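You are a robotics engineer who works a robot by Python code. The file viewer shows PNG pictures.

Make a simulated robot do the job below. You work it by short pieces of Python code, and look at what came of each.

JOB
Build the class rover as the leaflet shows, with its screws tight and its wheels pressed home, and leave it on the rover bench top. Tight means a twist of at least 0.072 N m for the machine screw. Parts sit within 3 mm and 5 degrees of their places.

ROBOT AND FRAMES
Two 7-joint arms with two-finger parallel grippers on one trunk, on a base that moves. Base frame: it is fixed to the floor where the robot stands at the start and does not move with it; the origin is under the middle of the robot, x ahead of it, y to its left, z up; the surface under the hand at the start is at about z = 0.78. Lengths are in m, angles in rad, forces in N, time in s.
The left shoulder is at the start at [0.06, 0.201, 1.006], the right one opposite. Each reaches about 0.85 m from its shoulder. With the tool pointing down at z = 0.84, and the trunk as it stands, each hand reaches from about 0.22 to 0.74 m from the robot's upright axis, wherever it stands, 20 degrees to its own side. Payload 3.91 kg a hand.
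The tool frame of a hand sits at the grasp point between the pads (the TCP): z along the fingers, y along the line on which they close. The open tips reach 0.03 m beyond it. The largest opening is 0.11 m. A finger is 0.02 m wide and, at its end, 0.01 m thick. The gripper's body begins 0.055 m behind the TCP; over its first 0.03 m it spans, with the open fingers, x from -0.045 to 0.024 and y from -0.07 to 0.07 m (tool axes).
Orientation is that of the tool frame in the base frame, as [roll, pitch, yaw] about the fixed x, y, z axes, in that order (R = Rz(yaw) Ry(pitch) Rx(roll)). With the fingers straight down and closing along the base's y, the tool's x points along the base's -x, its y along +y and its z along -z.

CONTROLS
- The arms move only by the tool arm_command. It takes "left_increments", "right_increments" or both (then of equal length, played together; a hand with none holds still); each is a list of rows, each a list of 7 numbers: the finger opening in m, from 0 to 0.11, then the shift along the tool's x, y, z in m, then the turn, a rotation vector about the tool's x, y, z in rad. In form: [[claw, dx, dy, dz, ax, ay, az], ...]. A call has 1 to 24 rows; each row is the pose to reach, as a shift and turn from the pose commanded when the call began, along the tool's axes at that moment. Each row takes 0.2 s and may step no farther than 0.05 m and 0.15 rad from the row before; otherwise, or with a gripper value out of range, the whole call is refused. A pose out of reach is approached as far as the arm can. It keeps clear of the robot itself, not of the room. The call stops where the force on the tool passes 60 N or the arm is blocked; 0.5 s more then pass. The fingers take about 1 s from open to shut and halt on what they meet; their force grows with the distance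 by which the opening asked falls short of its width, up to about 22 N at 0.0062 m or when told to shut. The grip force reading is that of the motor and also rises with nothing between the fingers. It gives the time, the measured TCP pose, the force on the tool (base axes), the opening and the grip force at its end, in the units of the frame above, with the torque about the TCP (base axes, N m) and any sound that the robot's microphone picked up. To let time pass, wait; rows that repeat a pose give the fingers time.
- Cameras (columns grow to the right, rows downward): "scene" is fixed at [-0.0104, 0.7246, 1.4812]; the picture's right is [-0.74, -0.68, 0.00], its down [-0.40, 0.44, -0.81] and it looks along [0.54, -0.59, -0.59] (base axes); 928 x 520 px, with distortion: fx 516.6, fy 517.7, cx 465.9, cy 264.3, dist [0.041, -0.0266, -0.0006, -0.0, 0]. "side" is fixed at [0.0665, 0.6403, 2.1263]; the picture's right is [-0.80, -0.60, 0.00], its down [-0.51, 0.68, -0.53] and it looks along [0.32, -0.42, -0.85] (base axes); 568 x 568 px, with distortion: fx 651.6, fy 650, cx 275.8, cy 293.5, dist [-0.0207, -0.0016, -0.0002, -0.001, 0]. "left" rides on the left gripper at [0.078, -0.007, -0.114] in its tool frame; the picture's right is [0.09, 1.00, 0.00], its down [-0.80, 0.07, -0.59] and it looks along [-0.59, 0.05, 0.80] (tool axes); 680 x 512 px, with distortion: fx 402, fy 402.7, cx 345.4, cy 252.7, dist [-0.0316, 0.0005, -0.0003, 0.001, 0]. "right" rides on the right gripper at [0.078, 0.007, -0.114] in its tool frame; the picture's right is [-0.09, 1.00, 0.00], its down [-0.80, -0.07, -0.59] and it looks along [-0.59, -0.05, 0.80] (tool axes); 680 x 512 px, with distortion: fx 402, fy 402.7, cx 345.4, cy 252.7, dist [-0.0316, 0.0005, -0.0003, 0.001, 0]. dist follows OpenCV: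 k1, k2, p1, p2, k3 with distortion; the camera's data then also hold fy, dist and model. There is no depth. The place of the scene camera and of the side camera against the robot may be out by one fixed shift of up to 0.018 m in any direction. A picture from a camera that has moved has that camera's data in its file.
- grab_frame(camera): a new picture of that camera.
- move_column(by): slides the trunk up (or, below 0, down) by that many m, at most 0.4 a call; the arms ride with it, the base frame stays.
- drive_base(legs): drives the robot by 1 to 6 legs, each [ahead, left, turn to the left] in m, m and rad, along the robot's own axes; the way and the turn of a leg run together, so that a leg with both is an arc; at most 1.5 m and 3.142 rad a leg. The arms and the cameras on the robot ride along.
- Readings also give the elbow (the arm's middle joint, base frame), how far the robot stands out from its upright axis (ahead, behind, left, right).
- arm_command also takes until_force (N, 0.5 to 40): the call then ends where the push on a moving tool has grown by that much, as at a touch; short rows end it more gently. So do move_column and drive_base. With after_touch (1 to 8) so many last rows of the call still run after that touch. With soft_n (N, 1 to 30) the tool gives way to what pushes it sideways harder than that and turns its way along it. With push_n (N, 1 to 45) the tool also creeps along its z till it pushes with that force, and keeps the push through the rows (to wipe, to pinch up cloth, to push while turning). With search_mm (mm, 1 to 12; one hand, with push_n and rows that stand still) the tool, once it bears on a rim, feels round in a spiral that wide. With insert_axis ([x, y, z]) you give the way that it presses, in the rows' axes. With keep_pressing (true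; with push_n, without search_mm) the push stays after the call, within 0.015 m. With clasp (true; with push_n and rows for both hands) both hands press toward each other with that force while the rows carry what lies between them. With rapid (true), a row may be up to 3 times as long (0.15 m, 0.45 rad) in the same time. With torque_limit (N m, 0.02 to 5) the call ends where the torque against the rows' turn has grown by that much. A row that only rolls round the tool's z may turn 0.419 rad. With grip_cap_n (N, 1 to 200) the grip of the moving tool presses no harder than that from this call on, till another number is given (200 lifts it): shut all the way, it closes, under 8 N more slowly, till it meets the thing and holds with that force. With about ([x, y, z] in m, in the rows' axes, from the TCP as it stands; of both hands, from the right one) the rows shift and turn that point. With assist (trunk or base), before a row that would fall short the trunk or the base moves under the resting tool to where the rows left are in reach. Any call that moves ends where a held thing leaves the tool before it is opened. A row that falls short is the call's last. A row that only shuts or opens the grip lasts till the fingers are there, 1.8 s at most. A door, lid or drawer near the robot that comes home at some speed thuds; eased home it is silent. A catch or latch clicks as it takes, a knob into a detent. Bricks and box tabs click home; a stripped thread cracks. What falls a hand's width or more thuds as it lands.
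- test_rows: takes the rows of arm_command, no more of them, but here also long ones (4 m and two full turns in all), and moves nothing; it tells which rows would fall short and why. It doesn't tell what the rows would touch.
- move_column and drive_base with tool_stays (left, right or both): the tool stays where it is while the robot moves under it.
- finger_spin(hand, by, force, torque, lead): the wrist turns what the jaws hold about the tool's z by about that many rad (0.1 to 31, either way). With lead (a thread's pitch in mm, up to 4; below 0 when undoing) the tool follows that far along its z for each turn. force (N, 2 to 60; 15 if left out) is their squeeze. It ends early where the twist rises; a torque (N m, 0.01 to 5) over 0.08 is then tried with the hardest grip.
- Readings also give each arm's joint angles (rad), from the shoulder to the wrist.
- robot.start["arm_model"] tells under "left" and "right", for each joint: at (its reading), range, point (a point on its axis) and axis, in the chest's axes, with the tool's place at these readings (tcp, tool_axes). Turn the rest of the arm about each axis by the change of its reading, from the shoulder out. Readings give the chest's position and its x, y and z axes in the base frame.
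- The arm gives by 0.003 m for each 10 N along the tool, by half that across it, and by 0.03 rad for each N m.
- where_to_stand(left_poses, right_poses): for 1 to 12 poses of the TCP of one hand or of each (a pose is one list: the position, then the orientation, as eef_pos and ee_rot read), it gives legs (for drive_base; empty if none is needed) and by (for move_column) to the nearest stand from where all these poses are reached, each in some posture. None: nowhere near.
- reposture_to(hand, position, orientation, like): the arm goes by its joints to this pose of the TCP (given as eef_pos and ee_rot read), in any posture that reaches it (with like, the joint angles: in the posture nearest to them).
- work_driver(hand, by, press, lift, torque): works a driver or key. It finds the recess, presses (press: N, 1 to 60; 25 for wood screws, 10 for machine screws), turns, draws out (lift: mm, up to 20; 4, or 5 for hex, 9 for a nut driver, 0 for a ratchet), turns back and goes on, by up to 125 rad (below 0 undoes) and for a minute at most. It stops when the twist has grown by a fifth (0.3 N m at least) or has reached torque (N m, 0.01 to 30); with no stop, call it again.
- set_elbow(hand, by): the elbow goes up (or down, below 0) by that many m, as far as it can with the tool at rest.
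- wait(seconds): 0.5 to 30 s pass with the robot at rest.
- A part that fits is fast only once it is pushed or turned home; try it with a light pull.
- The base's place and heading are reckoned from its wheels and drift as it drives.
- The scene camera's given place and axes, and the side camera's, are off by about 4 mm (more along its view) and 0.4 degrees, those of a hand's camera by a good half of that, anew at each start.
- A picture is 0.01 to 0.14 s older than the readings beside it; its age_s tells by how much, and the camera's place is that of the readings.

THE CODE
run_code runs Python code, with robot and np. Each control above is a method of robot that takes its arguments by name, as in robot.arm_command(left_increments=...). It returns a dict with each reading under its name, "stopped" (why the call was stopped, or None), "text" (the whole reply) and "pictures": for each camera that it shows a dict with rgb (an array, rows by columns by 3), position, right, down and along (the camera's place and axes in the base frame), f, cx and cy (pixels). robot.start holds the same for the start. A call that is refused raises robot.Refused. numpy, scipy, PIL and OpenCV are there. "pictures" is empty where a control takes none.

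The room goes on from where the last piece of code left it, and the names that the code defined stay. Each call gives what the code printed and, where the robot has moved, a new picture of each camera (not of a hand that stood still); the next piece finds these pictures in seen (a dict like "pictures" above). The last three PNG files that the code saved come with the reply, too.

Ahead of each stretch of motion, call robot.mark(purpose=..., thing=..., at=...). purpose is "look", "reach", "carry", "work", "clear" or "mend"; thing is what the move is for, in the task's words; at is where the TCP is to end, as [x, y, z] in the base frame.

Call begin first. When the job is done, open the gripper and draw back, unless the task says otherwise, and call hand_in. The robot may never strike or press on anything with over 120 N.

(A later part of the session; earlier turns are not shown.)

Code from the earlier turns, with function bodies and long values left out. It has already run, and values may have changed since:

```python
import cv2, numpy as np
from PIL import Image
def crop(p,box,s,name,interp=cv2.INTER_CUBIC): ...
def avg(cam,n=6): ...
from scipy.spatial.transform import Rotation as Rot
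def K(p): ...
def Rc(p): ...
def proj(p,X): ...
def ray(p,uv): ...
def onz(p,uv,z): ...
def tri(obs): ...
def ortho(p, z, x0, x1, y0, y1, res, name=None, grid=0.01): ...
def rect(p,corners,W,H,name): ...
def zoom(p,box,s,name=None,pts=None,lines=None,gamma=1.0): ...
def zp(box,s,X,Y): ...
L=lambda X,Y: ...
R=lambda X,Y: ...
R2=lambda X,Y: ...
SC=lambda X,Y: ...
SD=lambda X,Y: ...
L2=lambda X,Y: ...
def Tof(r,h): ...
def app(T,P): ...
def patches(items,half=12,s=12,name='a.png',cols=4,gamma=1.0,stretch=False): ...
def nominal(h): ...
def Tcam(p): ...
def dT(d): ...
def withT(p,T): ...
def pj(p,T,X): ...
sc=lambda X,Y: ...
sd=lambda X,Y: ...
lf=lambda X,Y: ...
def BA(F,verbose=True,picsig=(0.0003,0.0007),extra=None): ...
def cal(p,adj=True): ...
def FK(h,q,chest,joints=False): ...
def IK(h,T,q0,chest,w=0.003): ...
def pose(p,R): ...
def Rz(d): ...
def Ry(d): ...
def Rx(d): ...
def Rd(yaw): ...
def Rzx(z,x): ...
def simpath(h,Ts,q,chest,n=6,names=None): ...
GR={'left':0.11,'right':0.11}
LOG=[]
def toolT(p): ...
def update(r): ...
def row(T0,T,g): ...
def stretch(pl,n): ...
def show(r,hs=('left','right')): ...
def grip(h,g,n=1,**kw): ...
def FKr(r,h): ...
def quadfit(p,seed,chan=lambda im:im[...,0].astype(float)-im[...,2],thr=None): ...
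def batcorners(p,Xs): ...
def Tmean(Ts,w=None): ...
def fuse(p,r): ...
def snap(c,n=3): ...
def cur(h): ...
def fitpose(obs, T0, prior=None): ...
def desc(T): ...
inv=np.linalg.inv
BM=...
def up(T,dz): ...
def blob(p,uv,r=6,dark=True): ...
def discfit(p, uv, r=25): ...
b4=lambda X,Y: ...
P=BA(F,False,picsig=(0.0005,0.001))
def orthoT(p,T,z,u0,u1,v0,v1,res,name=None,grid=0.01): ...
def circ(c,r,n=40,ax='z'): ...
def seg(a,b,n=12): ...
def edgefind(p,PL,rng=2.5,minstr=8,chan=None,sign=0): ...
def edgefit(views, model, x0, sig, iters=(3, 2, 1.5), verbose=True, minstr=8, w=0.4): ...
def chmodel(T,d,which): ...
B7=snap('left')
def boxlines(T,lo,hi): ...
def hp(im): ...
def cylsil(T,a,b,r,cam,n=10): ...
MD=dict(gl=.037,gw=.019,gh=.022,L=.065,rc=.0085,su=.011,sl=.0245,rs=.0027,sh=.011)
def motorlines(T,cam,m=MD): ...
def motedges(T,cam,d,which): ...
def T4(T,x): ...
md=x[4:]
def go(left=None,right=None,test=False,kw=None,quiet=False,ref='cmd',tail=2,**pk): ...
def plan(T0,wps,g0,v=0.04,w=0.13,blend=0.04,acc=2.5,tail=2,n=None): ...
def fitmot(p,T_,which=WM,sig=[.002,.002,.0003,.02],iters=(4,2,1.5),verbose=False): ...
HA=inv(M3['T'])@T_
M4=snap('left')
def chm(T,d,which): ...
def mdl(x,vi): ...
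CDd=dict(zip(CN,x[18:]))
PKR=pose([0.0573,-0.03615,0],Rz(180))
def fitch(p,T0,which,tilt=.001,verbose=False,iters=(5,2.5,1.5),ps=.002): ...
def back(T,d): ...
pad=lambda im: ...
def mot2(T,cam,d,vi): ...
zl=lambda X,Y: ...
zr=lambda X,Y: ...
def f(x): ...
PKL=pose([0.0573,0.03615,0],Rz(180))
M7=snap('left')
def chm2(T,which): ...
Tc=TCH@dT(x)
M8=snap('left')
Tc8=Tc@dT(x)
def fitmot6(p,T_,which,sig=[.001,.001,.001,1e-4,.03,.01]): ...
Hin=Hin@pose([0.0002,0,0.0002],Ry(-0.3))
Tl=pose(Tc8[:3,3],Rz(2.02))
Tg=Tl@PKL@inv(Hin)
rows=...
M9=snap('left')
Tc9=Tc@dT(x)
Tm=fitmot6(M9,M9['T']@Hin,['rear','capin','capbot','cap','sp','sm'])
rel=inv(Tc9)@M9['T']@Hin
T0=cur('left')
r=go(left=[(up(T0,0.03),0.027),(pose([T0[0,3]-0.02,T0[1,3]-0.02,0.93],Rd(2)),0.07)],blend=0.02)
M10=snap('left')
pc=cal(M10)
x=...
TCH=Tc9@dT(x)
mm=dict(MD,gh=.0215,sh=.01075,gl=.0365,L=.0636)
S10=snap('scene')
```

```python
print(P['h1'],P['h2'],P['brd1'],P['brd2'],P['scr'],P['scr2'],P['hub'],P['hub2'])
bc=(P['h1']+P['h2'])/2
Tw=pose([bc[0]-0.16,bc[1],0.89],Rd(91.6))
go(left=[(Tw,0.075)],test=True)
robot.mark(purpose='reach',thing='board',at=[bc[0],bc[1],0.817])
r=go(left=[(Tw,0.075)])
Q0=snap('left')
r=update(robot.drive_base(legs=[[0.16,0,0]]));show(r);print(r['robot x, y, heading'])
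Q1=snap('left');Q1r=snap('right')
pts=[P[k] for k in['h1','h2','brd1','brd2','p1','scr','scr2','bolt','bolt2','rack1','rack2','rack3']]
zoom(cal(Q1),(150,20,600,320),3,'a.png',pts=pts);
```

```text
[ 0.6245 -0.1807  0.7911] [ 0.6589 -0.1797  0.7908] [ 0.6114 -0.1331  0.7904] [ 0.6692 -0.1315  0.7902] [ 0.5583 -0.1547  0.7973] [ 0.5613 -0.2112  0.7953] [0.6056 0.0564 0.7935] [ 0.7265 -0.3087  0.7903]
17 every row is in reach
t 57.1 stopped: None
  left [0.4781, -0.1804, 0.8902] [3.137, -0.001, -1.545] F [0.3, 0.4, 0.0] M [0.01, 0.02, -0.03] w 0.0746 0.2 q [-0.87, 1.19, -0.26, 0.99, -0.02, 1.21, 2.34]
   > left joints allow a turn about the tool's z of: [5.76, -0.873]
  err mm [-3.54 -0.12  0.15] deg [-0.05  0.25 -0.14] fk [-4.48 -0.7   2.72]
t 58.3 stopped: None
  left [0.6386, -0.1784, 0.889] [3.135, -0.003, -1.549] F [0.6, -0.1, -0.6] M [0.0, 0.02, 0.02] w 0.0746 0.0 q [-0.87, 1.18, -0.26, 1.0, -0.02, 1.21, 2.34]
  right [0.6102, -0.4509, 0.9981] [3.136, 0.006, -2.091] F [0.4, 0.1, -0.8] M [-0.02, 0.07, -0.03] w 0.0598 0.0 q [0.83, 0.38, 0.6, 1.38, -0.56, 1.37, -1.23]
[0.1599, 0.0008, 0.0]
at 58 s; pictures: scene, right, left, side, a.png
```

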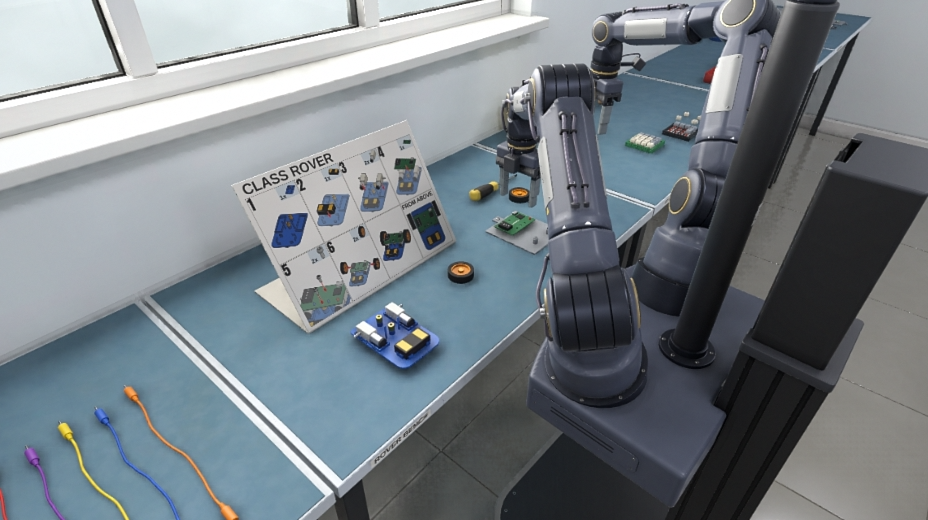

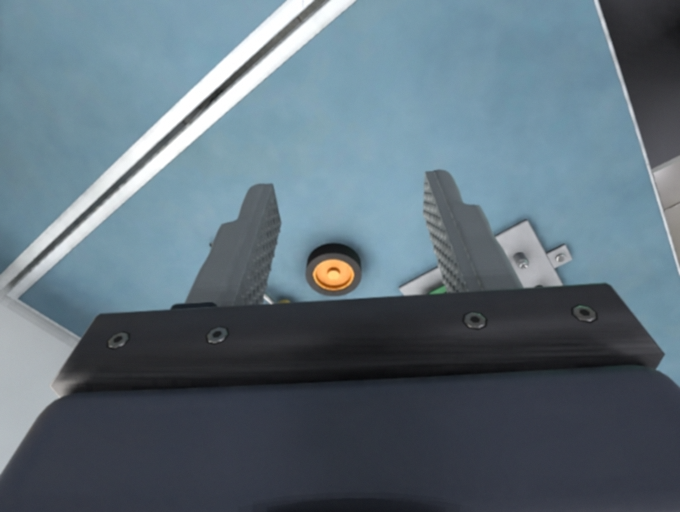

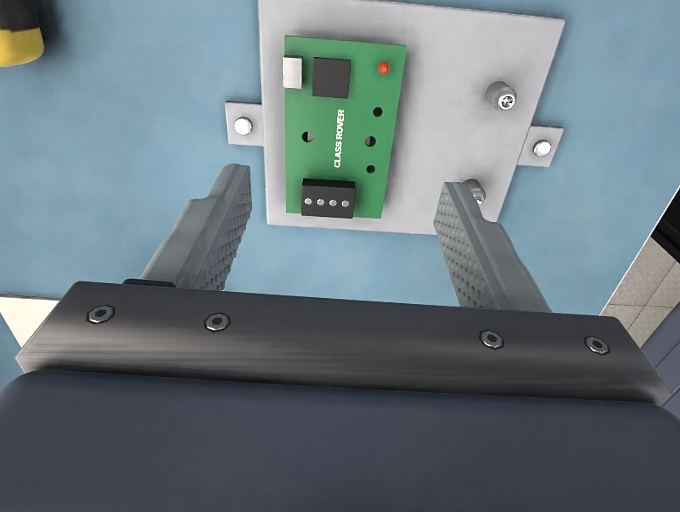

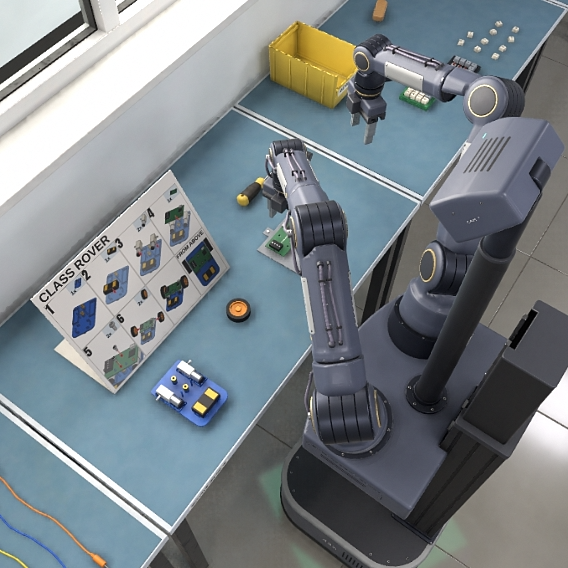

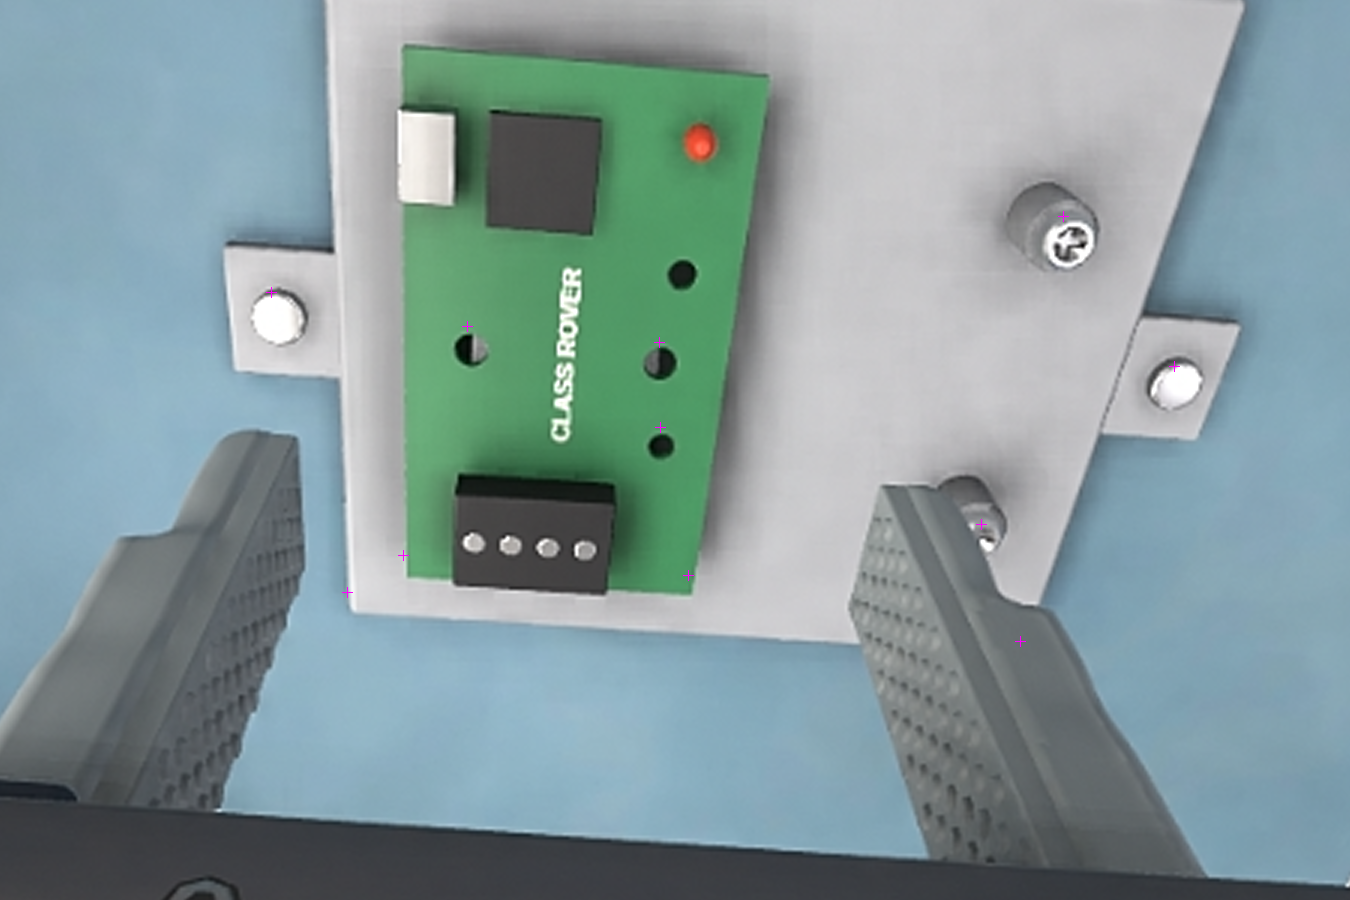

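```python
BD=dict(a=.029,b=.048,uh=.017,up=-.0197,vp=.016,rh=.0027,rp=.0023)
GCH=[-1,2,-1]
def bdm(T,d,which='all'):
    a,b=d['a'],d['b']
    M={'near':seg([-a+.003,-b,0],[a-.003,-b,0],16),'f1':seg([-a,-b+.003,0],[-a,-.014,0],12),'f2':seg([-a,.014,0],[-a,b-.003,0],12),'r1':seg([a,-b+.002,0],[a,-.040,0],3),'r1b':seg([a,-.021,0],[a,-.013,0],4),'r2':seg([a,.014,0],[a,b-.003,0],12),
       'far':seg([-a+.002,b,0],[-.016,b,0],6),'far2':seg([a-.002,b,0],[.022,b,0],3),
       'h1':circ([-d['uh'],0,0],d['rh'],16),'h2':circ([d['uh'],0,0],d['rh'],16),'pR':circ([d['up'],-d['vp'],0],d['rp'],16),'pL':circ([d['up'],d['vp'],0],d['rp'],16)}
    return [(app(T,M[k]),GCH,0) for k in (M if which=='all' else which)]
pc=cal(Q1);q=onz(pc,[zp((150,20),3,659,362),zp((150,20),3,471,349)],0.7907);d=q[1]-q[0]
TB=pose(q.mean(0),Rz(np.degrees(np.arctan2(d[1],d[0]))));print(desc(TB),np.linalg.norm(d))
BN=list(BD)
x=edgefit([pc],lambda x,vi:bdm(TB@dT(x[:6]),dict(zip(BN,x[6:]))),np.r_[np.zeros(6),list(BD.values())],[.002,.002,.0005,.002,.002,.02]+[.001]*7,iters=(4,2,1.5),minstr=15)
TB=TB@dT(x[:6]);BD=dict(zip(BN,x[6:]));print(desc(TB),{k:round(float(v)*1000,2) for k,v in BD.items()})
zoom(pc,(260,20,430,230),6,'a.png',lines=[m[0] for m in bdm(TB,BD)])
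Image.fromarray(Q0['rgb']).save('b.png')
```

```text
[ 640.93 -176.25  790.7 ] [0.   0.   2.22] 0.03408643987351148
res [(0, 0, 16, -0.03, 0.15), (0, 1, 12, -0.09, 0.1), (0, 2, 12, 0.02, 0.11), (0, 3, 3, -0.05, 0.05), (0, 4, 4, 0.11, 0.2), (0, 5, 12, -0.11, 0.13), (0, 6, 6, -0.07, 0.09), (0, 7, 3, 0.16, 0.09), (0, 8, 17, 0.03, 0.13), (0, 9, 17, -0.04, 0.17), (0, 10, 17, 0.06, 0.15), (0, 11, 17, -0.09, 0.18)]
sd [0.03 0.19 0.49 1.87 1.89 0.96 0.08 0.13 0.07 0.08 0.07 0.04 0.04]
[ 640.82 -176.18  790.72] [-0.   -0.    2.02] {'a': 29.22, 'b': 48.37, 'uh': 17.08, 'up': -19.09, 'vp': 16.12, 'rh': 2.82, 'rp': 2.3}
at 58 s; pictures: a.png, b.png
```

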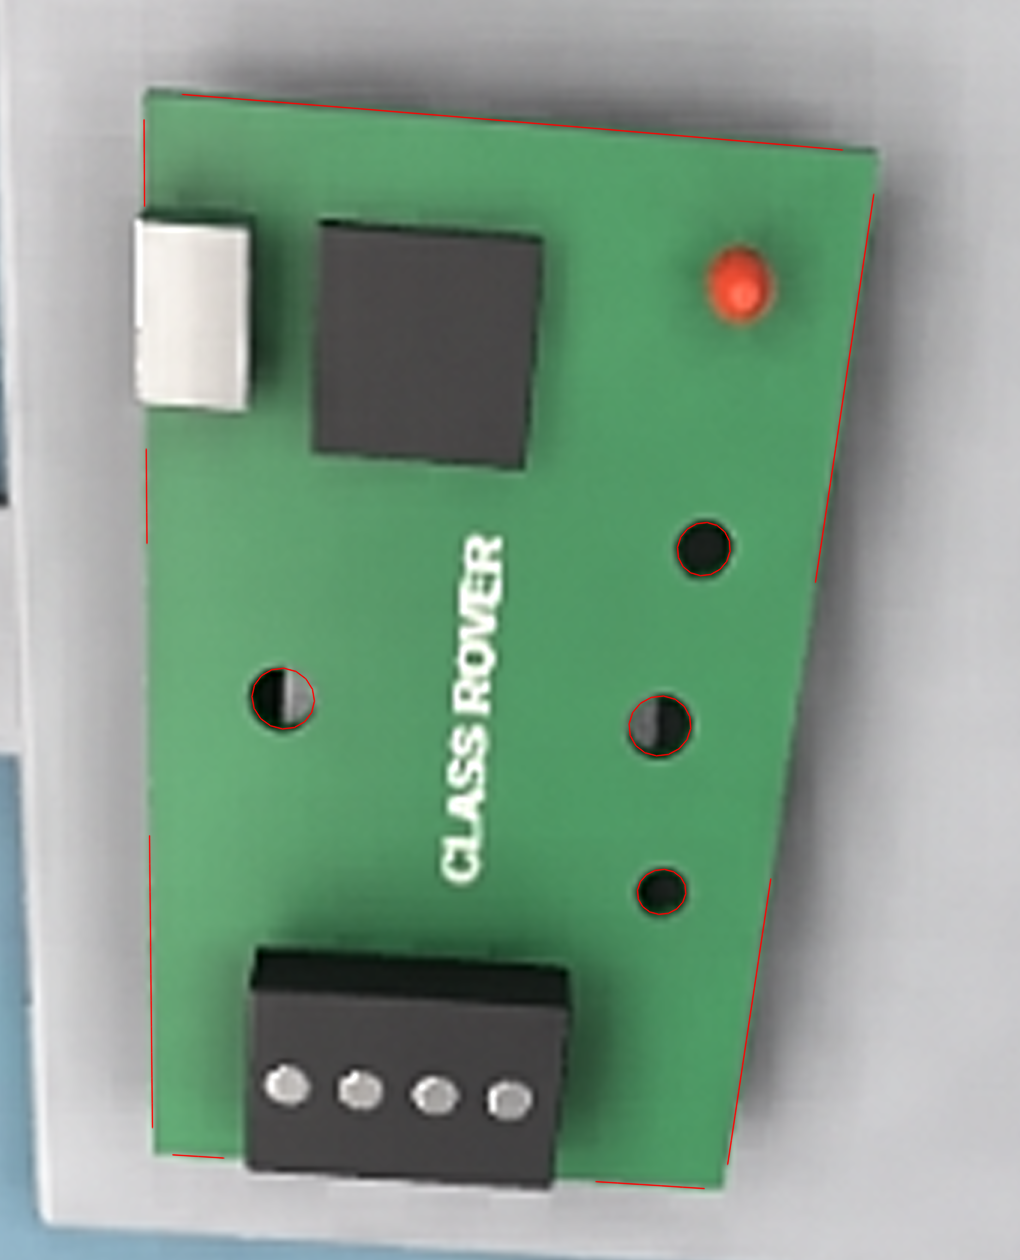

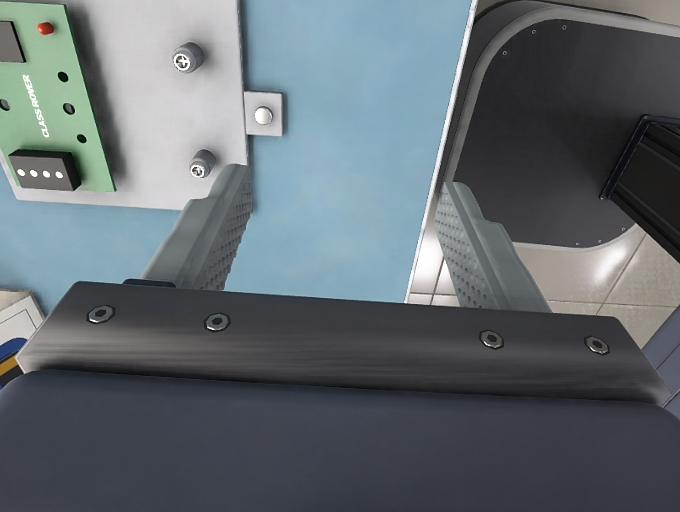

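```python
BD=dict(a=.029,b=.048,uh=.017,up=-.019,vp=.016,rh=.0028,rp=.0023)
def fitbd(p,T0,which='all',tilt=.002,verbose=False,iters=(4,2,1.5),ps=.002):
    x=edgefit([cal(p,False)],lambda x,vi:bdm(T0@dT(x),BD,which),np.zeros(6),[ps]*3+[tilt,tilt,.02],iters=iters,minstr=15,verbose=verbose);return T0@dT(x)
TB=fitbd(Q1,TB);print(desc(TB))
GB=pose([0,0,0.025],Rd(90))
Tg=pose(TB[:3,3],Rz(2.02))@GB
r=go(left=[(up(Tg,0.03),0.073),(Tg,0.071)],v=0.025,blend=0.015)
Q2=snap('left');T2=fitbd(Q2,TB,['near','h1','h2','pR','pL','far'],verbose=True,iters=(7,3,1.5));print(desc(T2),desc(inv(T2)@Q2['T']))
```

```text
[ 640.88 -176.76  792.26] [ 0.01 -0.    2.02]
t 60.1 stopped: None
  left [0.6394, -0.1788, 0.8187] [-3.138, 0.003, -1.534] F [0.6, 0.0, 0.4] M [0.01, -0.03, 0.02] w 0.0719 0.1 q [-0.84, 1.29, -0.26, 1.03, -0.01, 1.06, 2.35]
   > left joints allow a turn about the tool's z of: [5.76, -1.047]
  err mm [-0.6  -1.76  1.49] deg [ 0.18 -0.19  0.1 ] fk [-1.45 -0.97  2.83]
res [(0, 0, 16, 0.08, 0.16), (0, 1, 17, 0.18, 0.35), (0, 2, 15, 0.08, 0.5), (0, 3, 17, 0.12, 0.2), (0, 4, 17, 0.05, 0.21), (0, 5, 6, 0.11, 0.08)]
sd [0.04 0.07 0.16 1.98 1.94 1.49]
[ 641.55 -178.14  793.14] [0.07 0.01 2.01] [-1.28 -0.31 25.61] [-179.79    0.1   -89.9 ]
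at 60 s; pictures: scene, left, side
```

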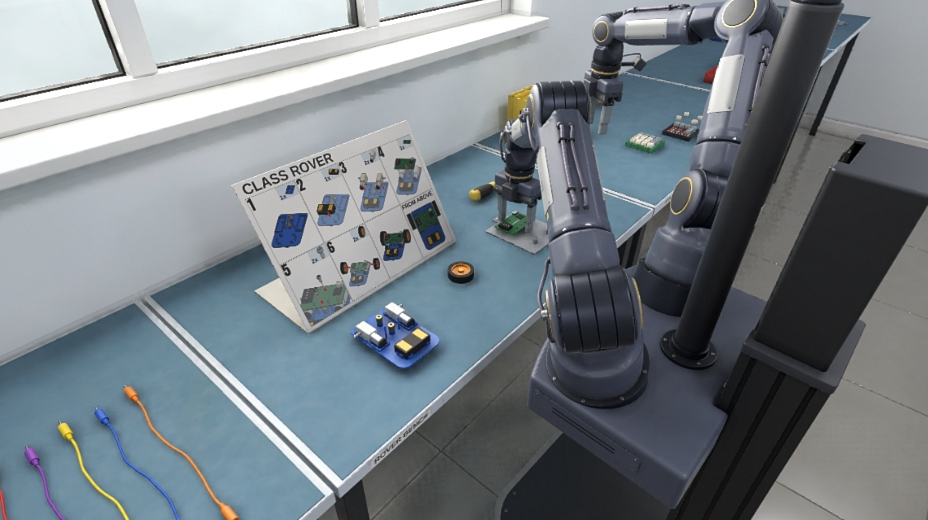

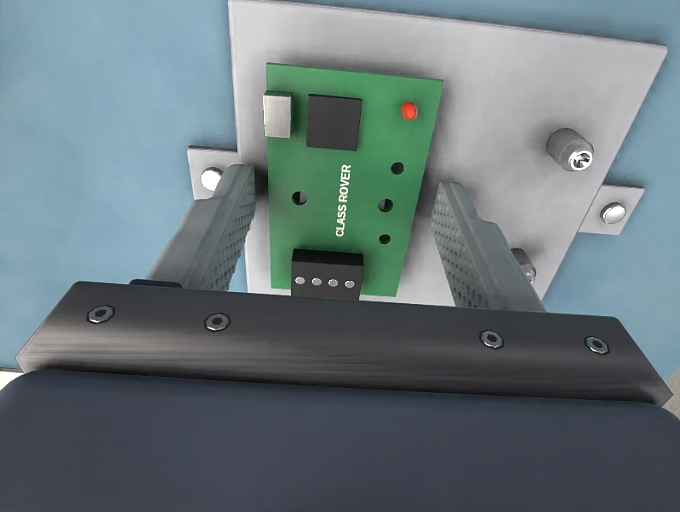

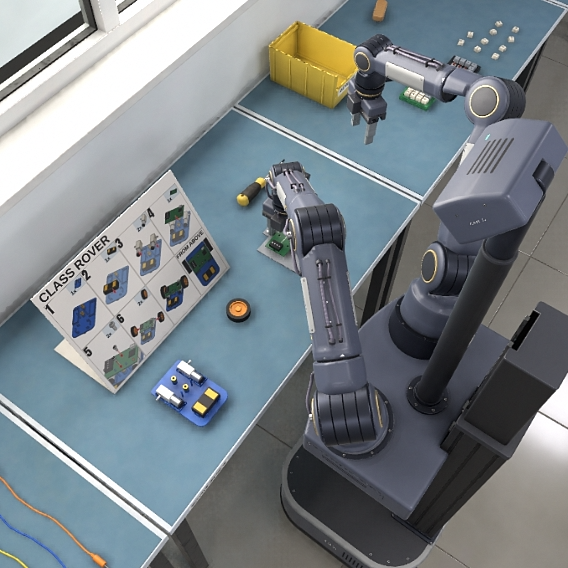

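```python
r=update(robot.arm_command(left_increments=[[0.065,0,-0.0011,0.0012,0,0,0],[0.0,0,-0.0011,0.0012,0,0,0]]));GR['left']=0;show(r,['left'])
Q3=snap('left');T3_=fitbd(Q3,Q3['T']@inv(pose([0,0,0.0244],Rd(90))),['near','h1','h2','pR','pL'],verbose=True,iters=(6,3,1.5),tilt=.01);HBD=inv(Q3['T'])@T3_;print(desc(T3_),desc(inv(HBD)))
assert 0.054<r['left_grip_width']<0.059
TCH=pose([0.5525,0.2903,0.7945],Rz(2.3))
BSEAT=pose([0.028,0,0.0215+0.0016],np.eye(3))
Tg=TCH@BSEAT@inv(HBD);T0=cur('left');print(desc(Tg))
robot.mark(purpose='carry',thing='board',at=Tg[:3,3].tolist())
r=go(left=[(up(T0,0.075),0),(up(Tg,0.055),0),(up(Tg,0.017),0)],blend=0.035)
Q4=snap('left');pc=cal(Q4)
Ls=chm(TCH,CDd,['rear','frontR','sideRb'])+[app(TCH@pose([-.0455,0,.0183],Rz(90)),BM[[0,1,2,3,0]]),app(TCH@pose([-.0455,0,.0183],Rz(90)),BM[[4,5,6,7,4]])]
zoom(pc,(180,0,680,320),3,'a.png',lines=Ls);
```

```text
t 61.5 stopped: None
  left [0.6395, -0.1784, 0.8171] [-3.138, 0.004, -1.534] F [-1.4, 0.3, 2.4] M [0.06, -0.04, 0.01] w 0.0574 22.5 q [-0.84, 1.29, -0.26, 1.03, -0.01, 1.06, 2.35]
   > left joints allow a turn about the tool's z of: [5.76, -1.047]
res [(0, 0, 16, 0.01, 0.16), (0, 1, 15, 0.04, 0.42), (0, 2, 11, -0.13, 0.53), (0, 3, 17, 0.05, 0.43), (0, 4, 17, 0.09, 0.17)]
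sd [0.05 0.12 0.25 6.67 7.14 2.28]
[ 640.05 -177.43  792.8 ] [0.64 0.46 2.03] [-0.4  -0.07 24.94] [-179.36   -0.42  -89.86]
[580.08 291.34 842.54] [-179.36   -0.42  -87.56]
t 65.6 stopped: None
  left [0.5829, 0.2919, 0.8589] [-3.131, -0.014, -1.535] F [-0.3, -0.8, -0.1] M [0.02, -0.02, 0.02] w 0.0574 21.9 q [-0.19, 0.48, -0.48, 1.91, -0.17, 0.71, 1.5]
   > left joints allow a turn about the tool's z of: [5.061, -2.618]
  err mm [ 2.47  0.77 -0.81] deg [-0.39  0.04 -0.35] fk [ 1.96  0.13 -0.36]
at 66 s; pictures: scene, left, side, a.png
```

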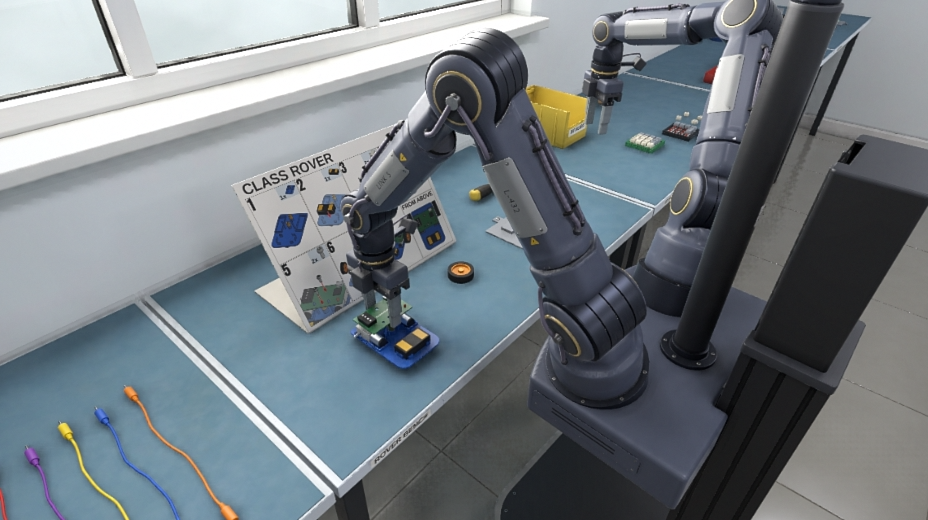

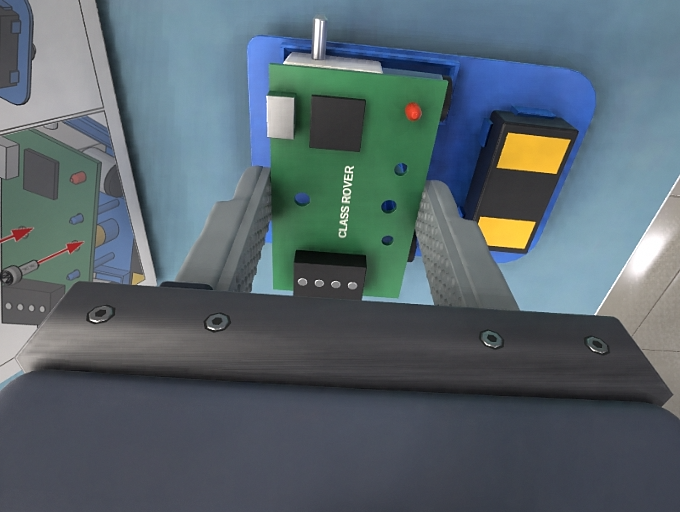

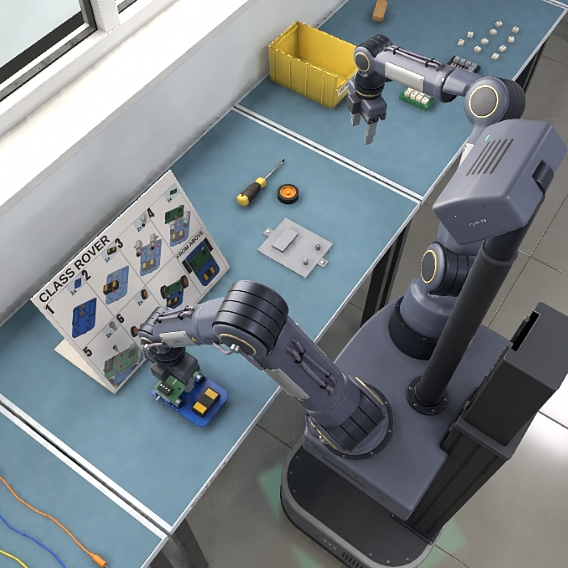

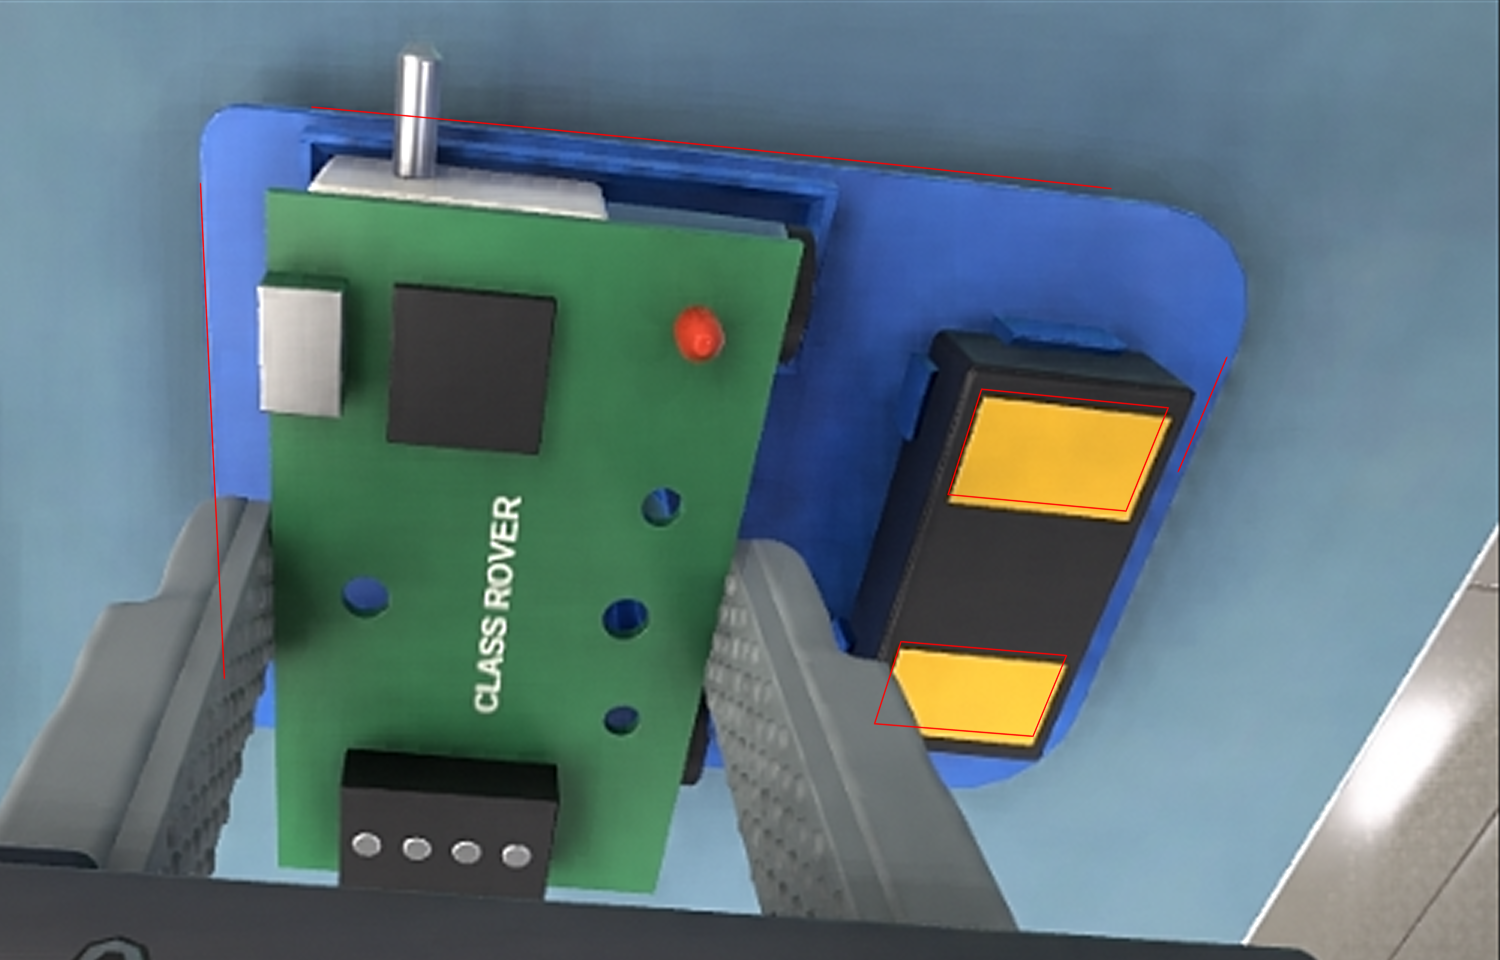

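```python
BATC=pose([-.0454,-.00018,.0191],Rz(90.05))
def chm3(T,which):
    g=CDd;Tb=T@BATC;L=g['L'];W=g['W']
    X={'rearR':app(T,seg([L,-.042,0],[L,-.002,0],14)),'sideRb1':app(T,seg([-.05,-W,-.0015],[.035,-W,-.0015],22)),'frontR':app(T,seg([-L,-.03,0],[-L,-.012,0],8))}
    for i,(a,b) in enumerate([(0,1),(1,2),(2,3),(3,0),(4,5),(5,6),(6,7),(7,4)]): X['b%d'%i]=(app(Tb,seg(BM[a]*.85+BM[b]*.15,BM[a]*.15+BM[b]*.85,8)),[.299,.587,.114],0)
    return [X[k] if k in X else chm2(T,[k])[0] for k in which]
W3=['rearR','sideRb1','frontR','b0','b1','b2','b3','b7']
def fitch3(p,T0,which=W3,tilt=.002,iters=(5,2.5,1.5),verbose=True):
    x=edgefit([cal(p,False)],lambda x,vi:chm3(T0@dT(x),which),np.zeros(6),[.003]*3+[tilt,tilt,.02],iters=iters,verbose=verbose);return T0@dT(x)
Tc=fitch3(Q4,TCH@pose([0,0.0012,0],np.eye(3)));print(desc(Tc))
Tb=fitbd(Q4,Q4['T']@HBD,['near','h1','h2','pR','pL','far','f1','f2','r1','r2'],tilt=.01,iters=(2,1.5),verbose=True);HBD=inv(Q4['T'])@Tb
print('tool in board',desc(inv(HBD)),'board in chassis',desc(inv(Tc)@Tb))
PINS=np.array([[.009,-.016,.030],[.009,.016,.030]])
T7=fitch3(B7,pose([0.55336,0.28877,0.79489],Rz(1.1)),['rear','sideRb1','frontR','b0','b1','b2','b3','b7','soF','soR']);print(desc(T7))
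a=zoom(cal(B7),(80,120,240,260),5,pts=app(T7,np.r_[PINS,PINS*[1,1,0]]));b=zoom(cal(M7),(110,100,320,170),5,pts=app(pose([0.55399,0.28792,0.79398],Rot.from_euler('xyz',[.49,.32,2.01],degrees=True).as_matrix()),np.r_[PINS,PINS*[1,1,0]]))
Image.fromarray(a).save('a.png');Image.fromarray(b).save('b.png')
```

```text
res [(0, 0, 14, 0.07, 0.18), (0, 1, 22, -0.11, 0.21), (0, 2, 8, -0.36, 0.11), (0, 3, 8, 0.02, 0.08), (0, 4, 8, 0.12, 0.1), (0, 5, 8, -0.11, 0.09), (0, 6, 8, 0.09, 0.18), (0, 7, 8, -0.37, 0.04)]
sd [0.05 0.04 0.09 1.83 2.18 1.15]
[552.59 290.78 795.3 ] [-0.02  0.41  1.97]
res [(0, 0, 16, 0.08, 0.39), (0, 1, 13, -0.06, 0.42), (0, 2, 15, -0.31, 0.49), (0, 3, 15, 0.11, 0.55), (0, 4, 13, -0.06, 0.37), (0, 5, 6, 0.04, 0.13), (0, 6, 12, -0.16, 0.06), (0, 7, 12, -0.07, 0.07), (0, 8, 3, -0.05, 0.08), (0, 9, 12, 0.02, 0.15)]
sd [0.03 0.05 0.12 2.34 4.42 0.81]
tool in board [-0.48 -0.08 24.52] [-179.16    0.36  -89.88] board in chassis [30.08 -0.14 39.12] [-1.15 -0.15 -0.  ]
res [(0, 0, 20, 0.01, 0.11), (0, 1, 20, -0.03, 0.34), (0, 2, 8, 0.1, 0.08), (0, 3, 8, -0.01, 0.07), (0, 4, 8, 0.09, 0.18), (0, 5, 8, -0.03, 0.18), (0, 6, 8, -0.05, 0.1), (0, 7, 8, 0.12, 0.12), (0, 8, 40, 0.39, 0.4), (0, 9, 41, -0.07, 0.48)]
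sd [0.03 0.03 0.06 1.35 0.77 0.6 ]
[553.34 288.87 794.89] [-0.05  0.04  1.14]
at 66 s; pictures: a.png, b.png
```

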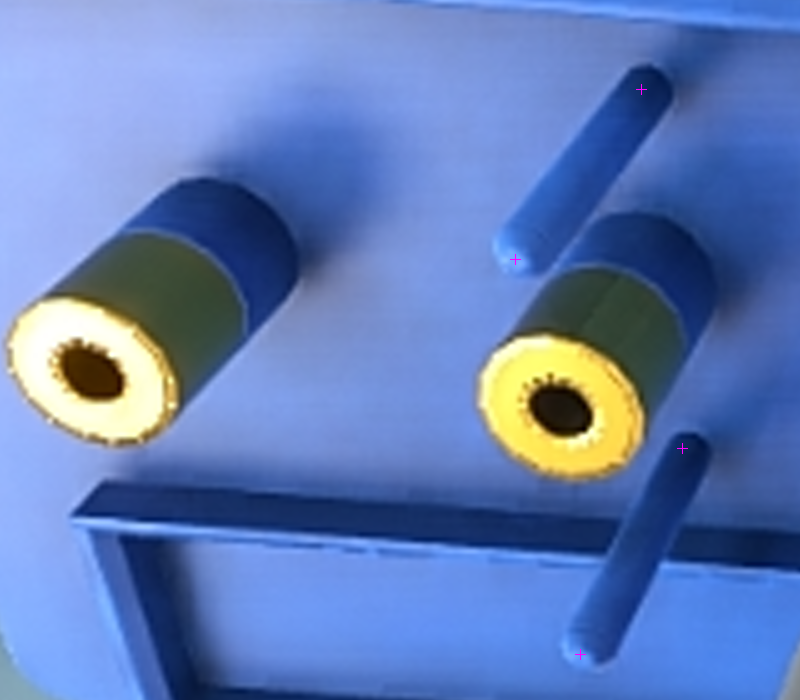

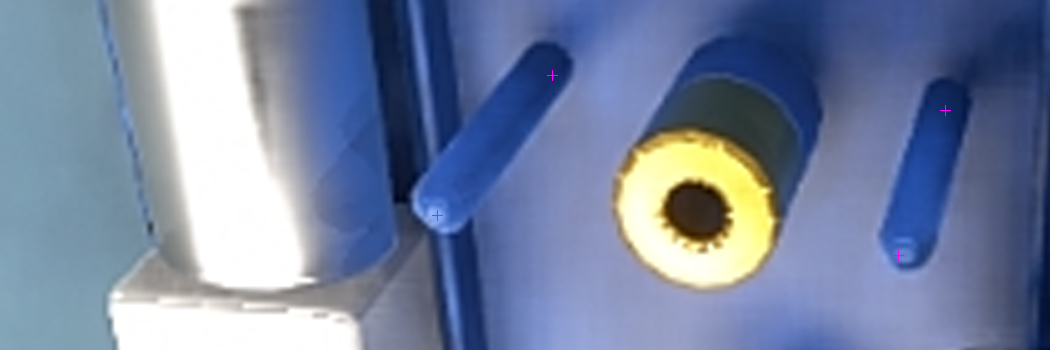

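```python
Tl=pose(Tc[:3,3]+[0,0,-0.0002],Rz(1.97))
Tg=Tl@pose([0.02775,0,0.0338],Rx(-0.2))@inv(HBD)
r=go(left=[(Tg,0)],v=0.006,tail=1)
Q5=snap('left');pc=cal(Q5)
Tc=fitch3(Q5,Tc);Tb=fitbd(Q5,Q5['T']@HBD,['near','h1','h2','pR','pL','far','f1','f2','r1','r2'],tilt=.003,iters=(2,1.5))
print(desc(Tc),'board in chassis',desc(inv(Tc)@Tb))
PINS=np.array([[.0087,-.01615,.030],[.0087,.01615,.030]])
zoom(pc,(365,150,425,255),11,'a.png',pts=app(Tc,PINS),gamma=0.8);
```

```text
t 66.4 stopped: None
  left [0.5802, 0.293, 0.8526] [-3.126, 0.005, -1.534] F [-1.0, 0.2, -0.5] M [0.0, 0.01, -0.02] w 0.0574 22.0 q [-0.21, 0.49, -0.49, 1.93, -0.19, 0.68, 1.52]
   > left joints allow a turn about the tool's z of: [5.061, -2.618]
  err mm [-0.17  0.63 -0.96] deg [ 0.1  -0.06  0.02] fk [-1.61 -0.24 -0.08]
res [(0, 0, 14, 0.09, 0.18), (0, 1, 22, -0.14, 0.27), (0, 2, 8, -0.36, 0.09), (0, 3, 8, 0.08, 0.07), (0, 4, 8, 0.12, 0.1), (0, 5, 8, -0.05, 0.14), (0, 6, 8, 0.04, 0.15), (0, 7, 8, -0.34, 0.11)]
sd [0.04 0.04 0.09 1.78 1.65 1.11]
[552.88 291.24 794.51] [-0.01  0.49  2.01] board in chassis [27.03  0.2  33.73] [-0.1  -0.54  0.01]
at 66 s; pictures: scene, left, side, a.png
```

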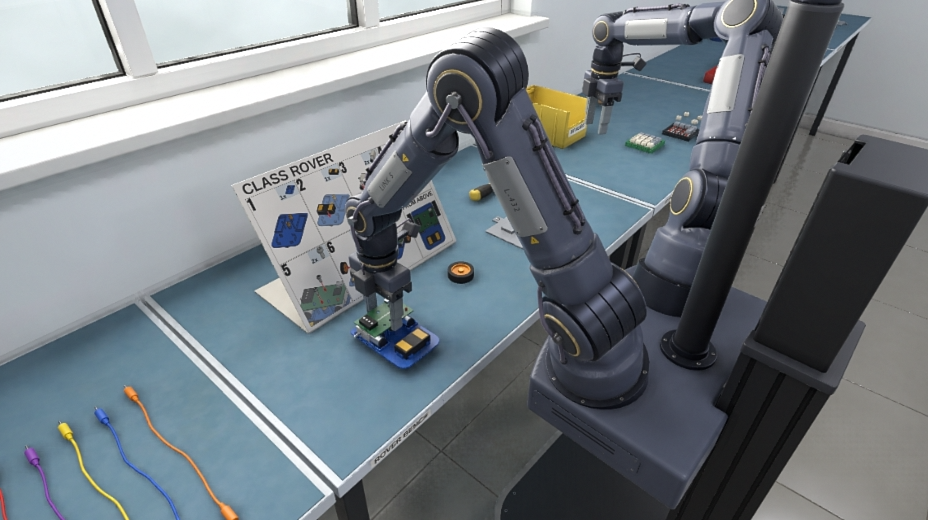

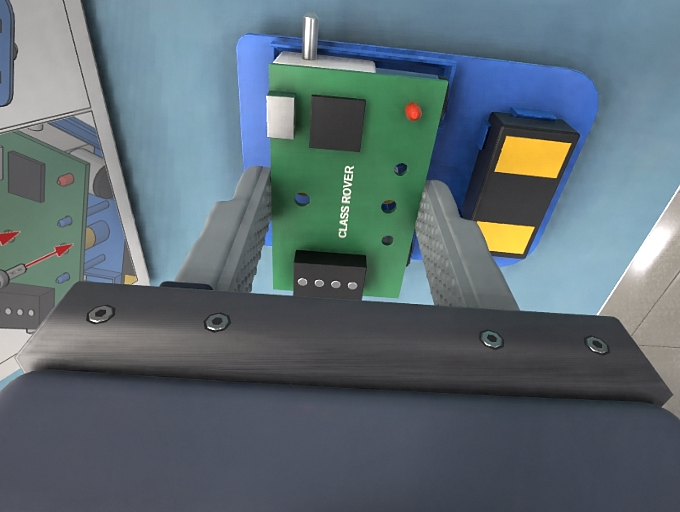

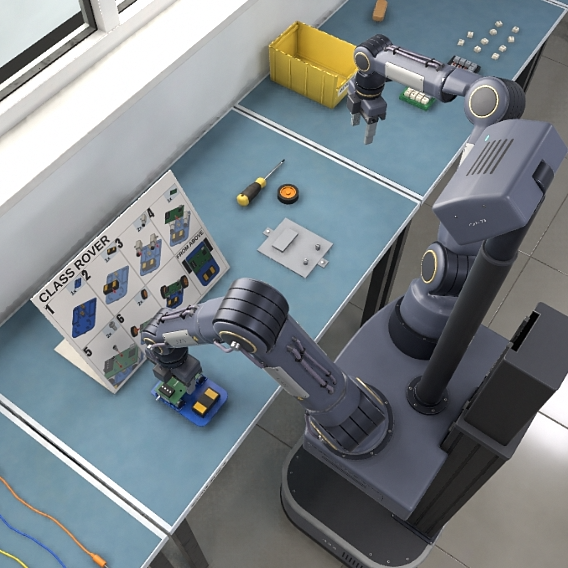

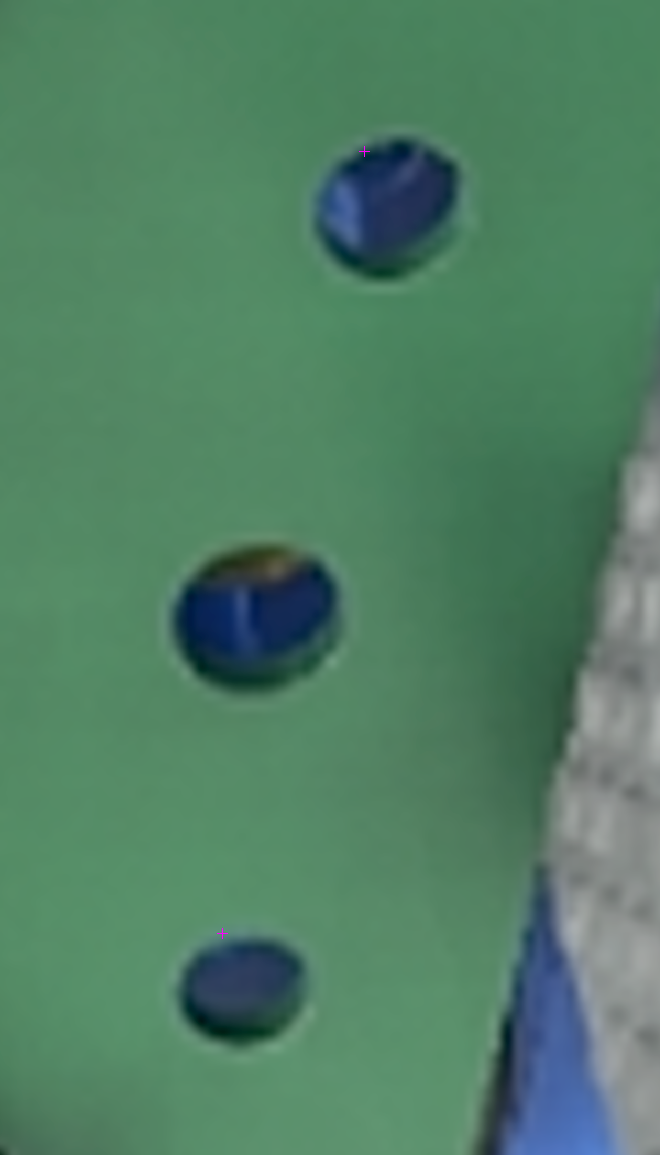

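```python
T0=cur('left');T1=T0.copy();T1[:2,3]+=[0.0007,-0.0002]
rows=[row(T0,up(T1,-z),0) for z in [.0007,.002,.0035,.005,.007,.009,.0105,.012,.0135,.015]]
r=update(robot.arm_command(left_increments=rows,until_force=6));show(r,['left'])
Q6=snap('left');pc=cal(Q6)
Tc=fitch3(Q6,Tc);Tb=fitbd(Q6,Q6['T']@HBD,['near','far','f1','f2','r1','r2'],tilt=.003,iters=(2,1.5))
print(desc(Tc),'board in chassis',desc(inv(Tc)@Tb))
zoom(pc,(230,20,470,300),4,'a.png',gamma=0.8);
```

```text
t 68.7 stopped: stopped in row 9 (left hand): the force on the tool changed by as much as was asked; the commanded pose now lies on the row's line, as far along as the tool got
  left [0.5792, 0.292, 0.8435] [-3.126, 0.005, -1.534] F [0.5, 0.2, 1.4] M [-0.01, 0.02, 0.03] w 0.0574 22.8 q [-0.2, 0.52, -0.49, 1.93, -0.18, 0.65, 1.52]
   > left joints allow a turn about the tool's z of: [5.236, -2.618]
   > stopped in row 9 (left hand): the force on the tool changed by as much as was asked; the commanded pose now lies on the row's line, as far along as the tool got
res [(0, 0, 14, 0.08, 0.2), (0, 1, 22, -0.14, 0.24), (0, 2, 8, -0.39, 0.22), (0, 3, 8, 0.04, 0.09), (0, 4, 8, 0.17, 0.12), (0, 5, 8, -0.07, 0.18), (0, 6, 8, 0.03, 0.08), (0, 7, 8, -0.33, 0.12)]
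sd [0.04 0.04 0.08 1.76 1.57 1.06]
[551.14 290.87 794.83] [-0.01  0.55  2.07] board in chassis [27.82 -0.12 24.87] [-0.05 -0.71 -0.02]
at 69 s; pictures: scene, left, side, a.png
```

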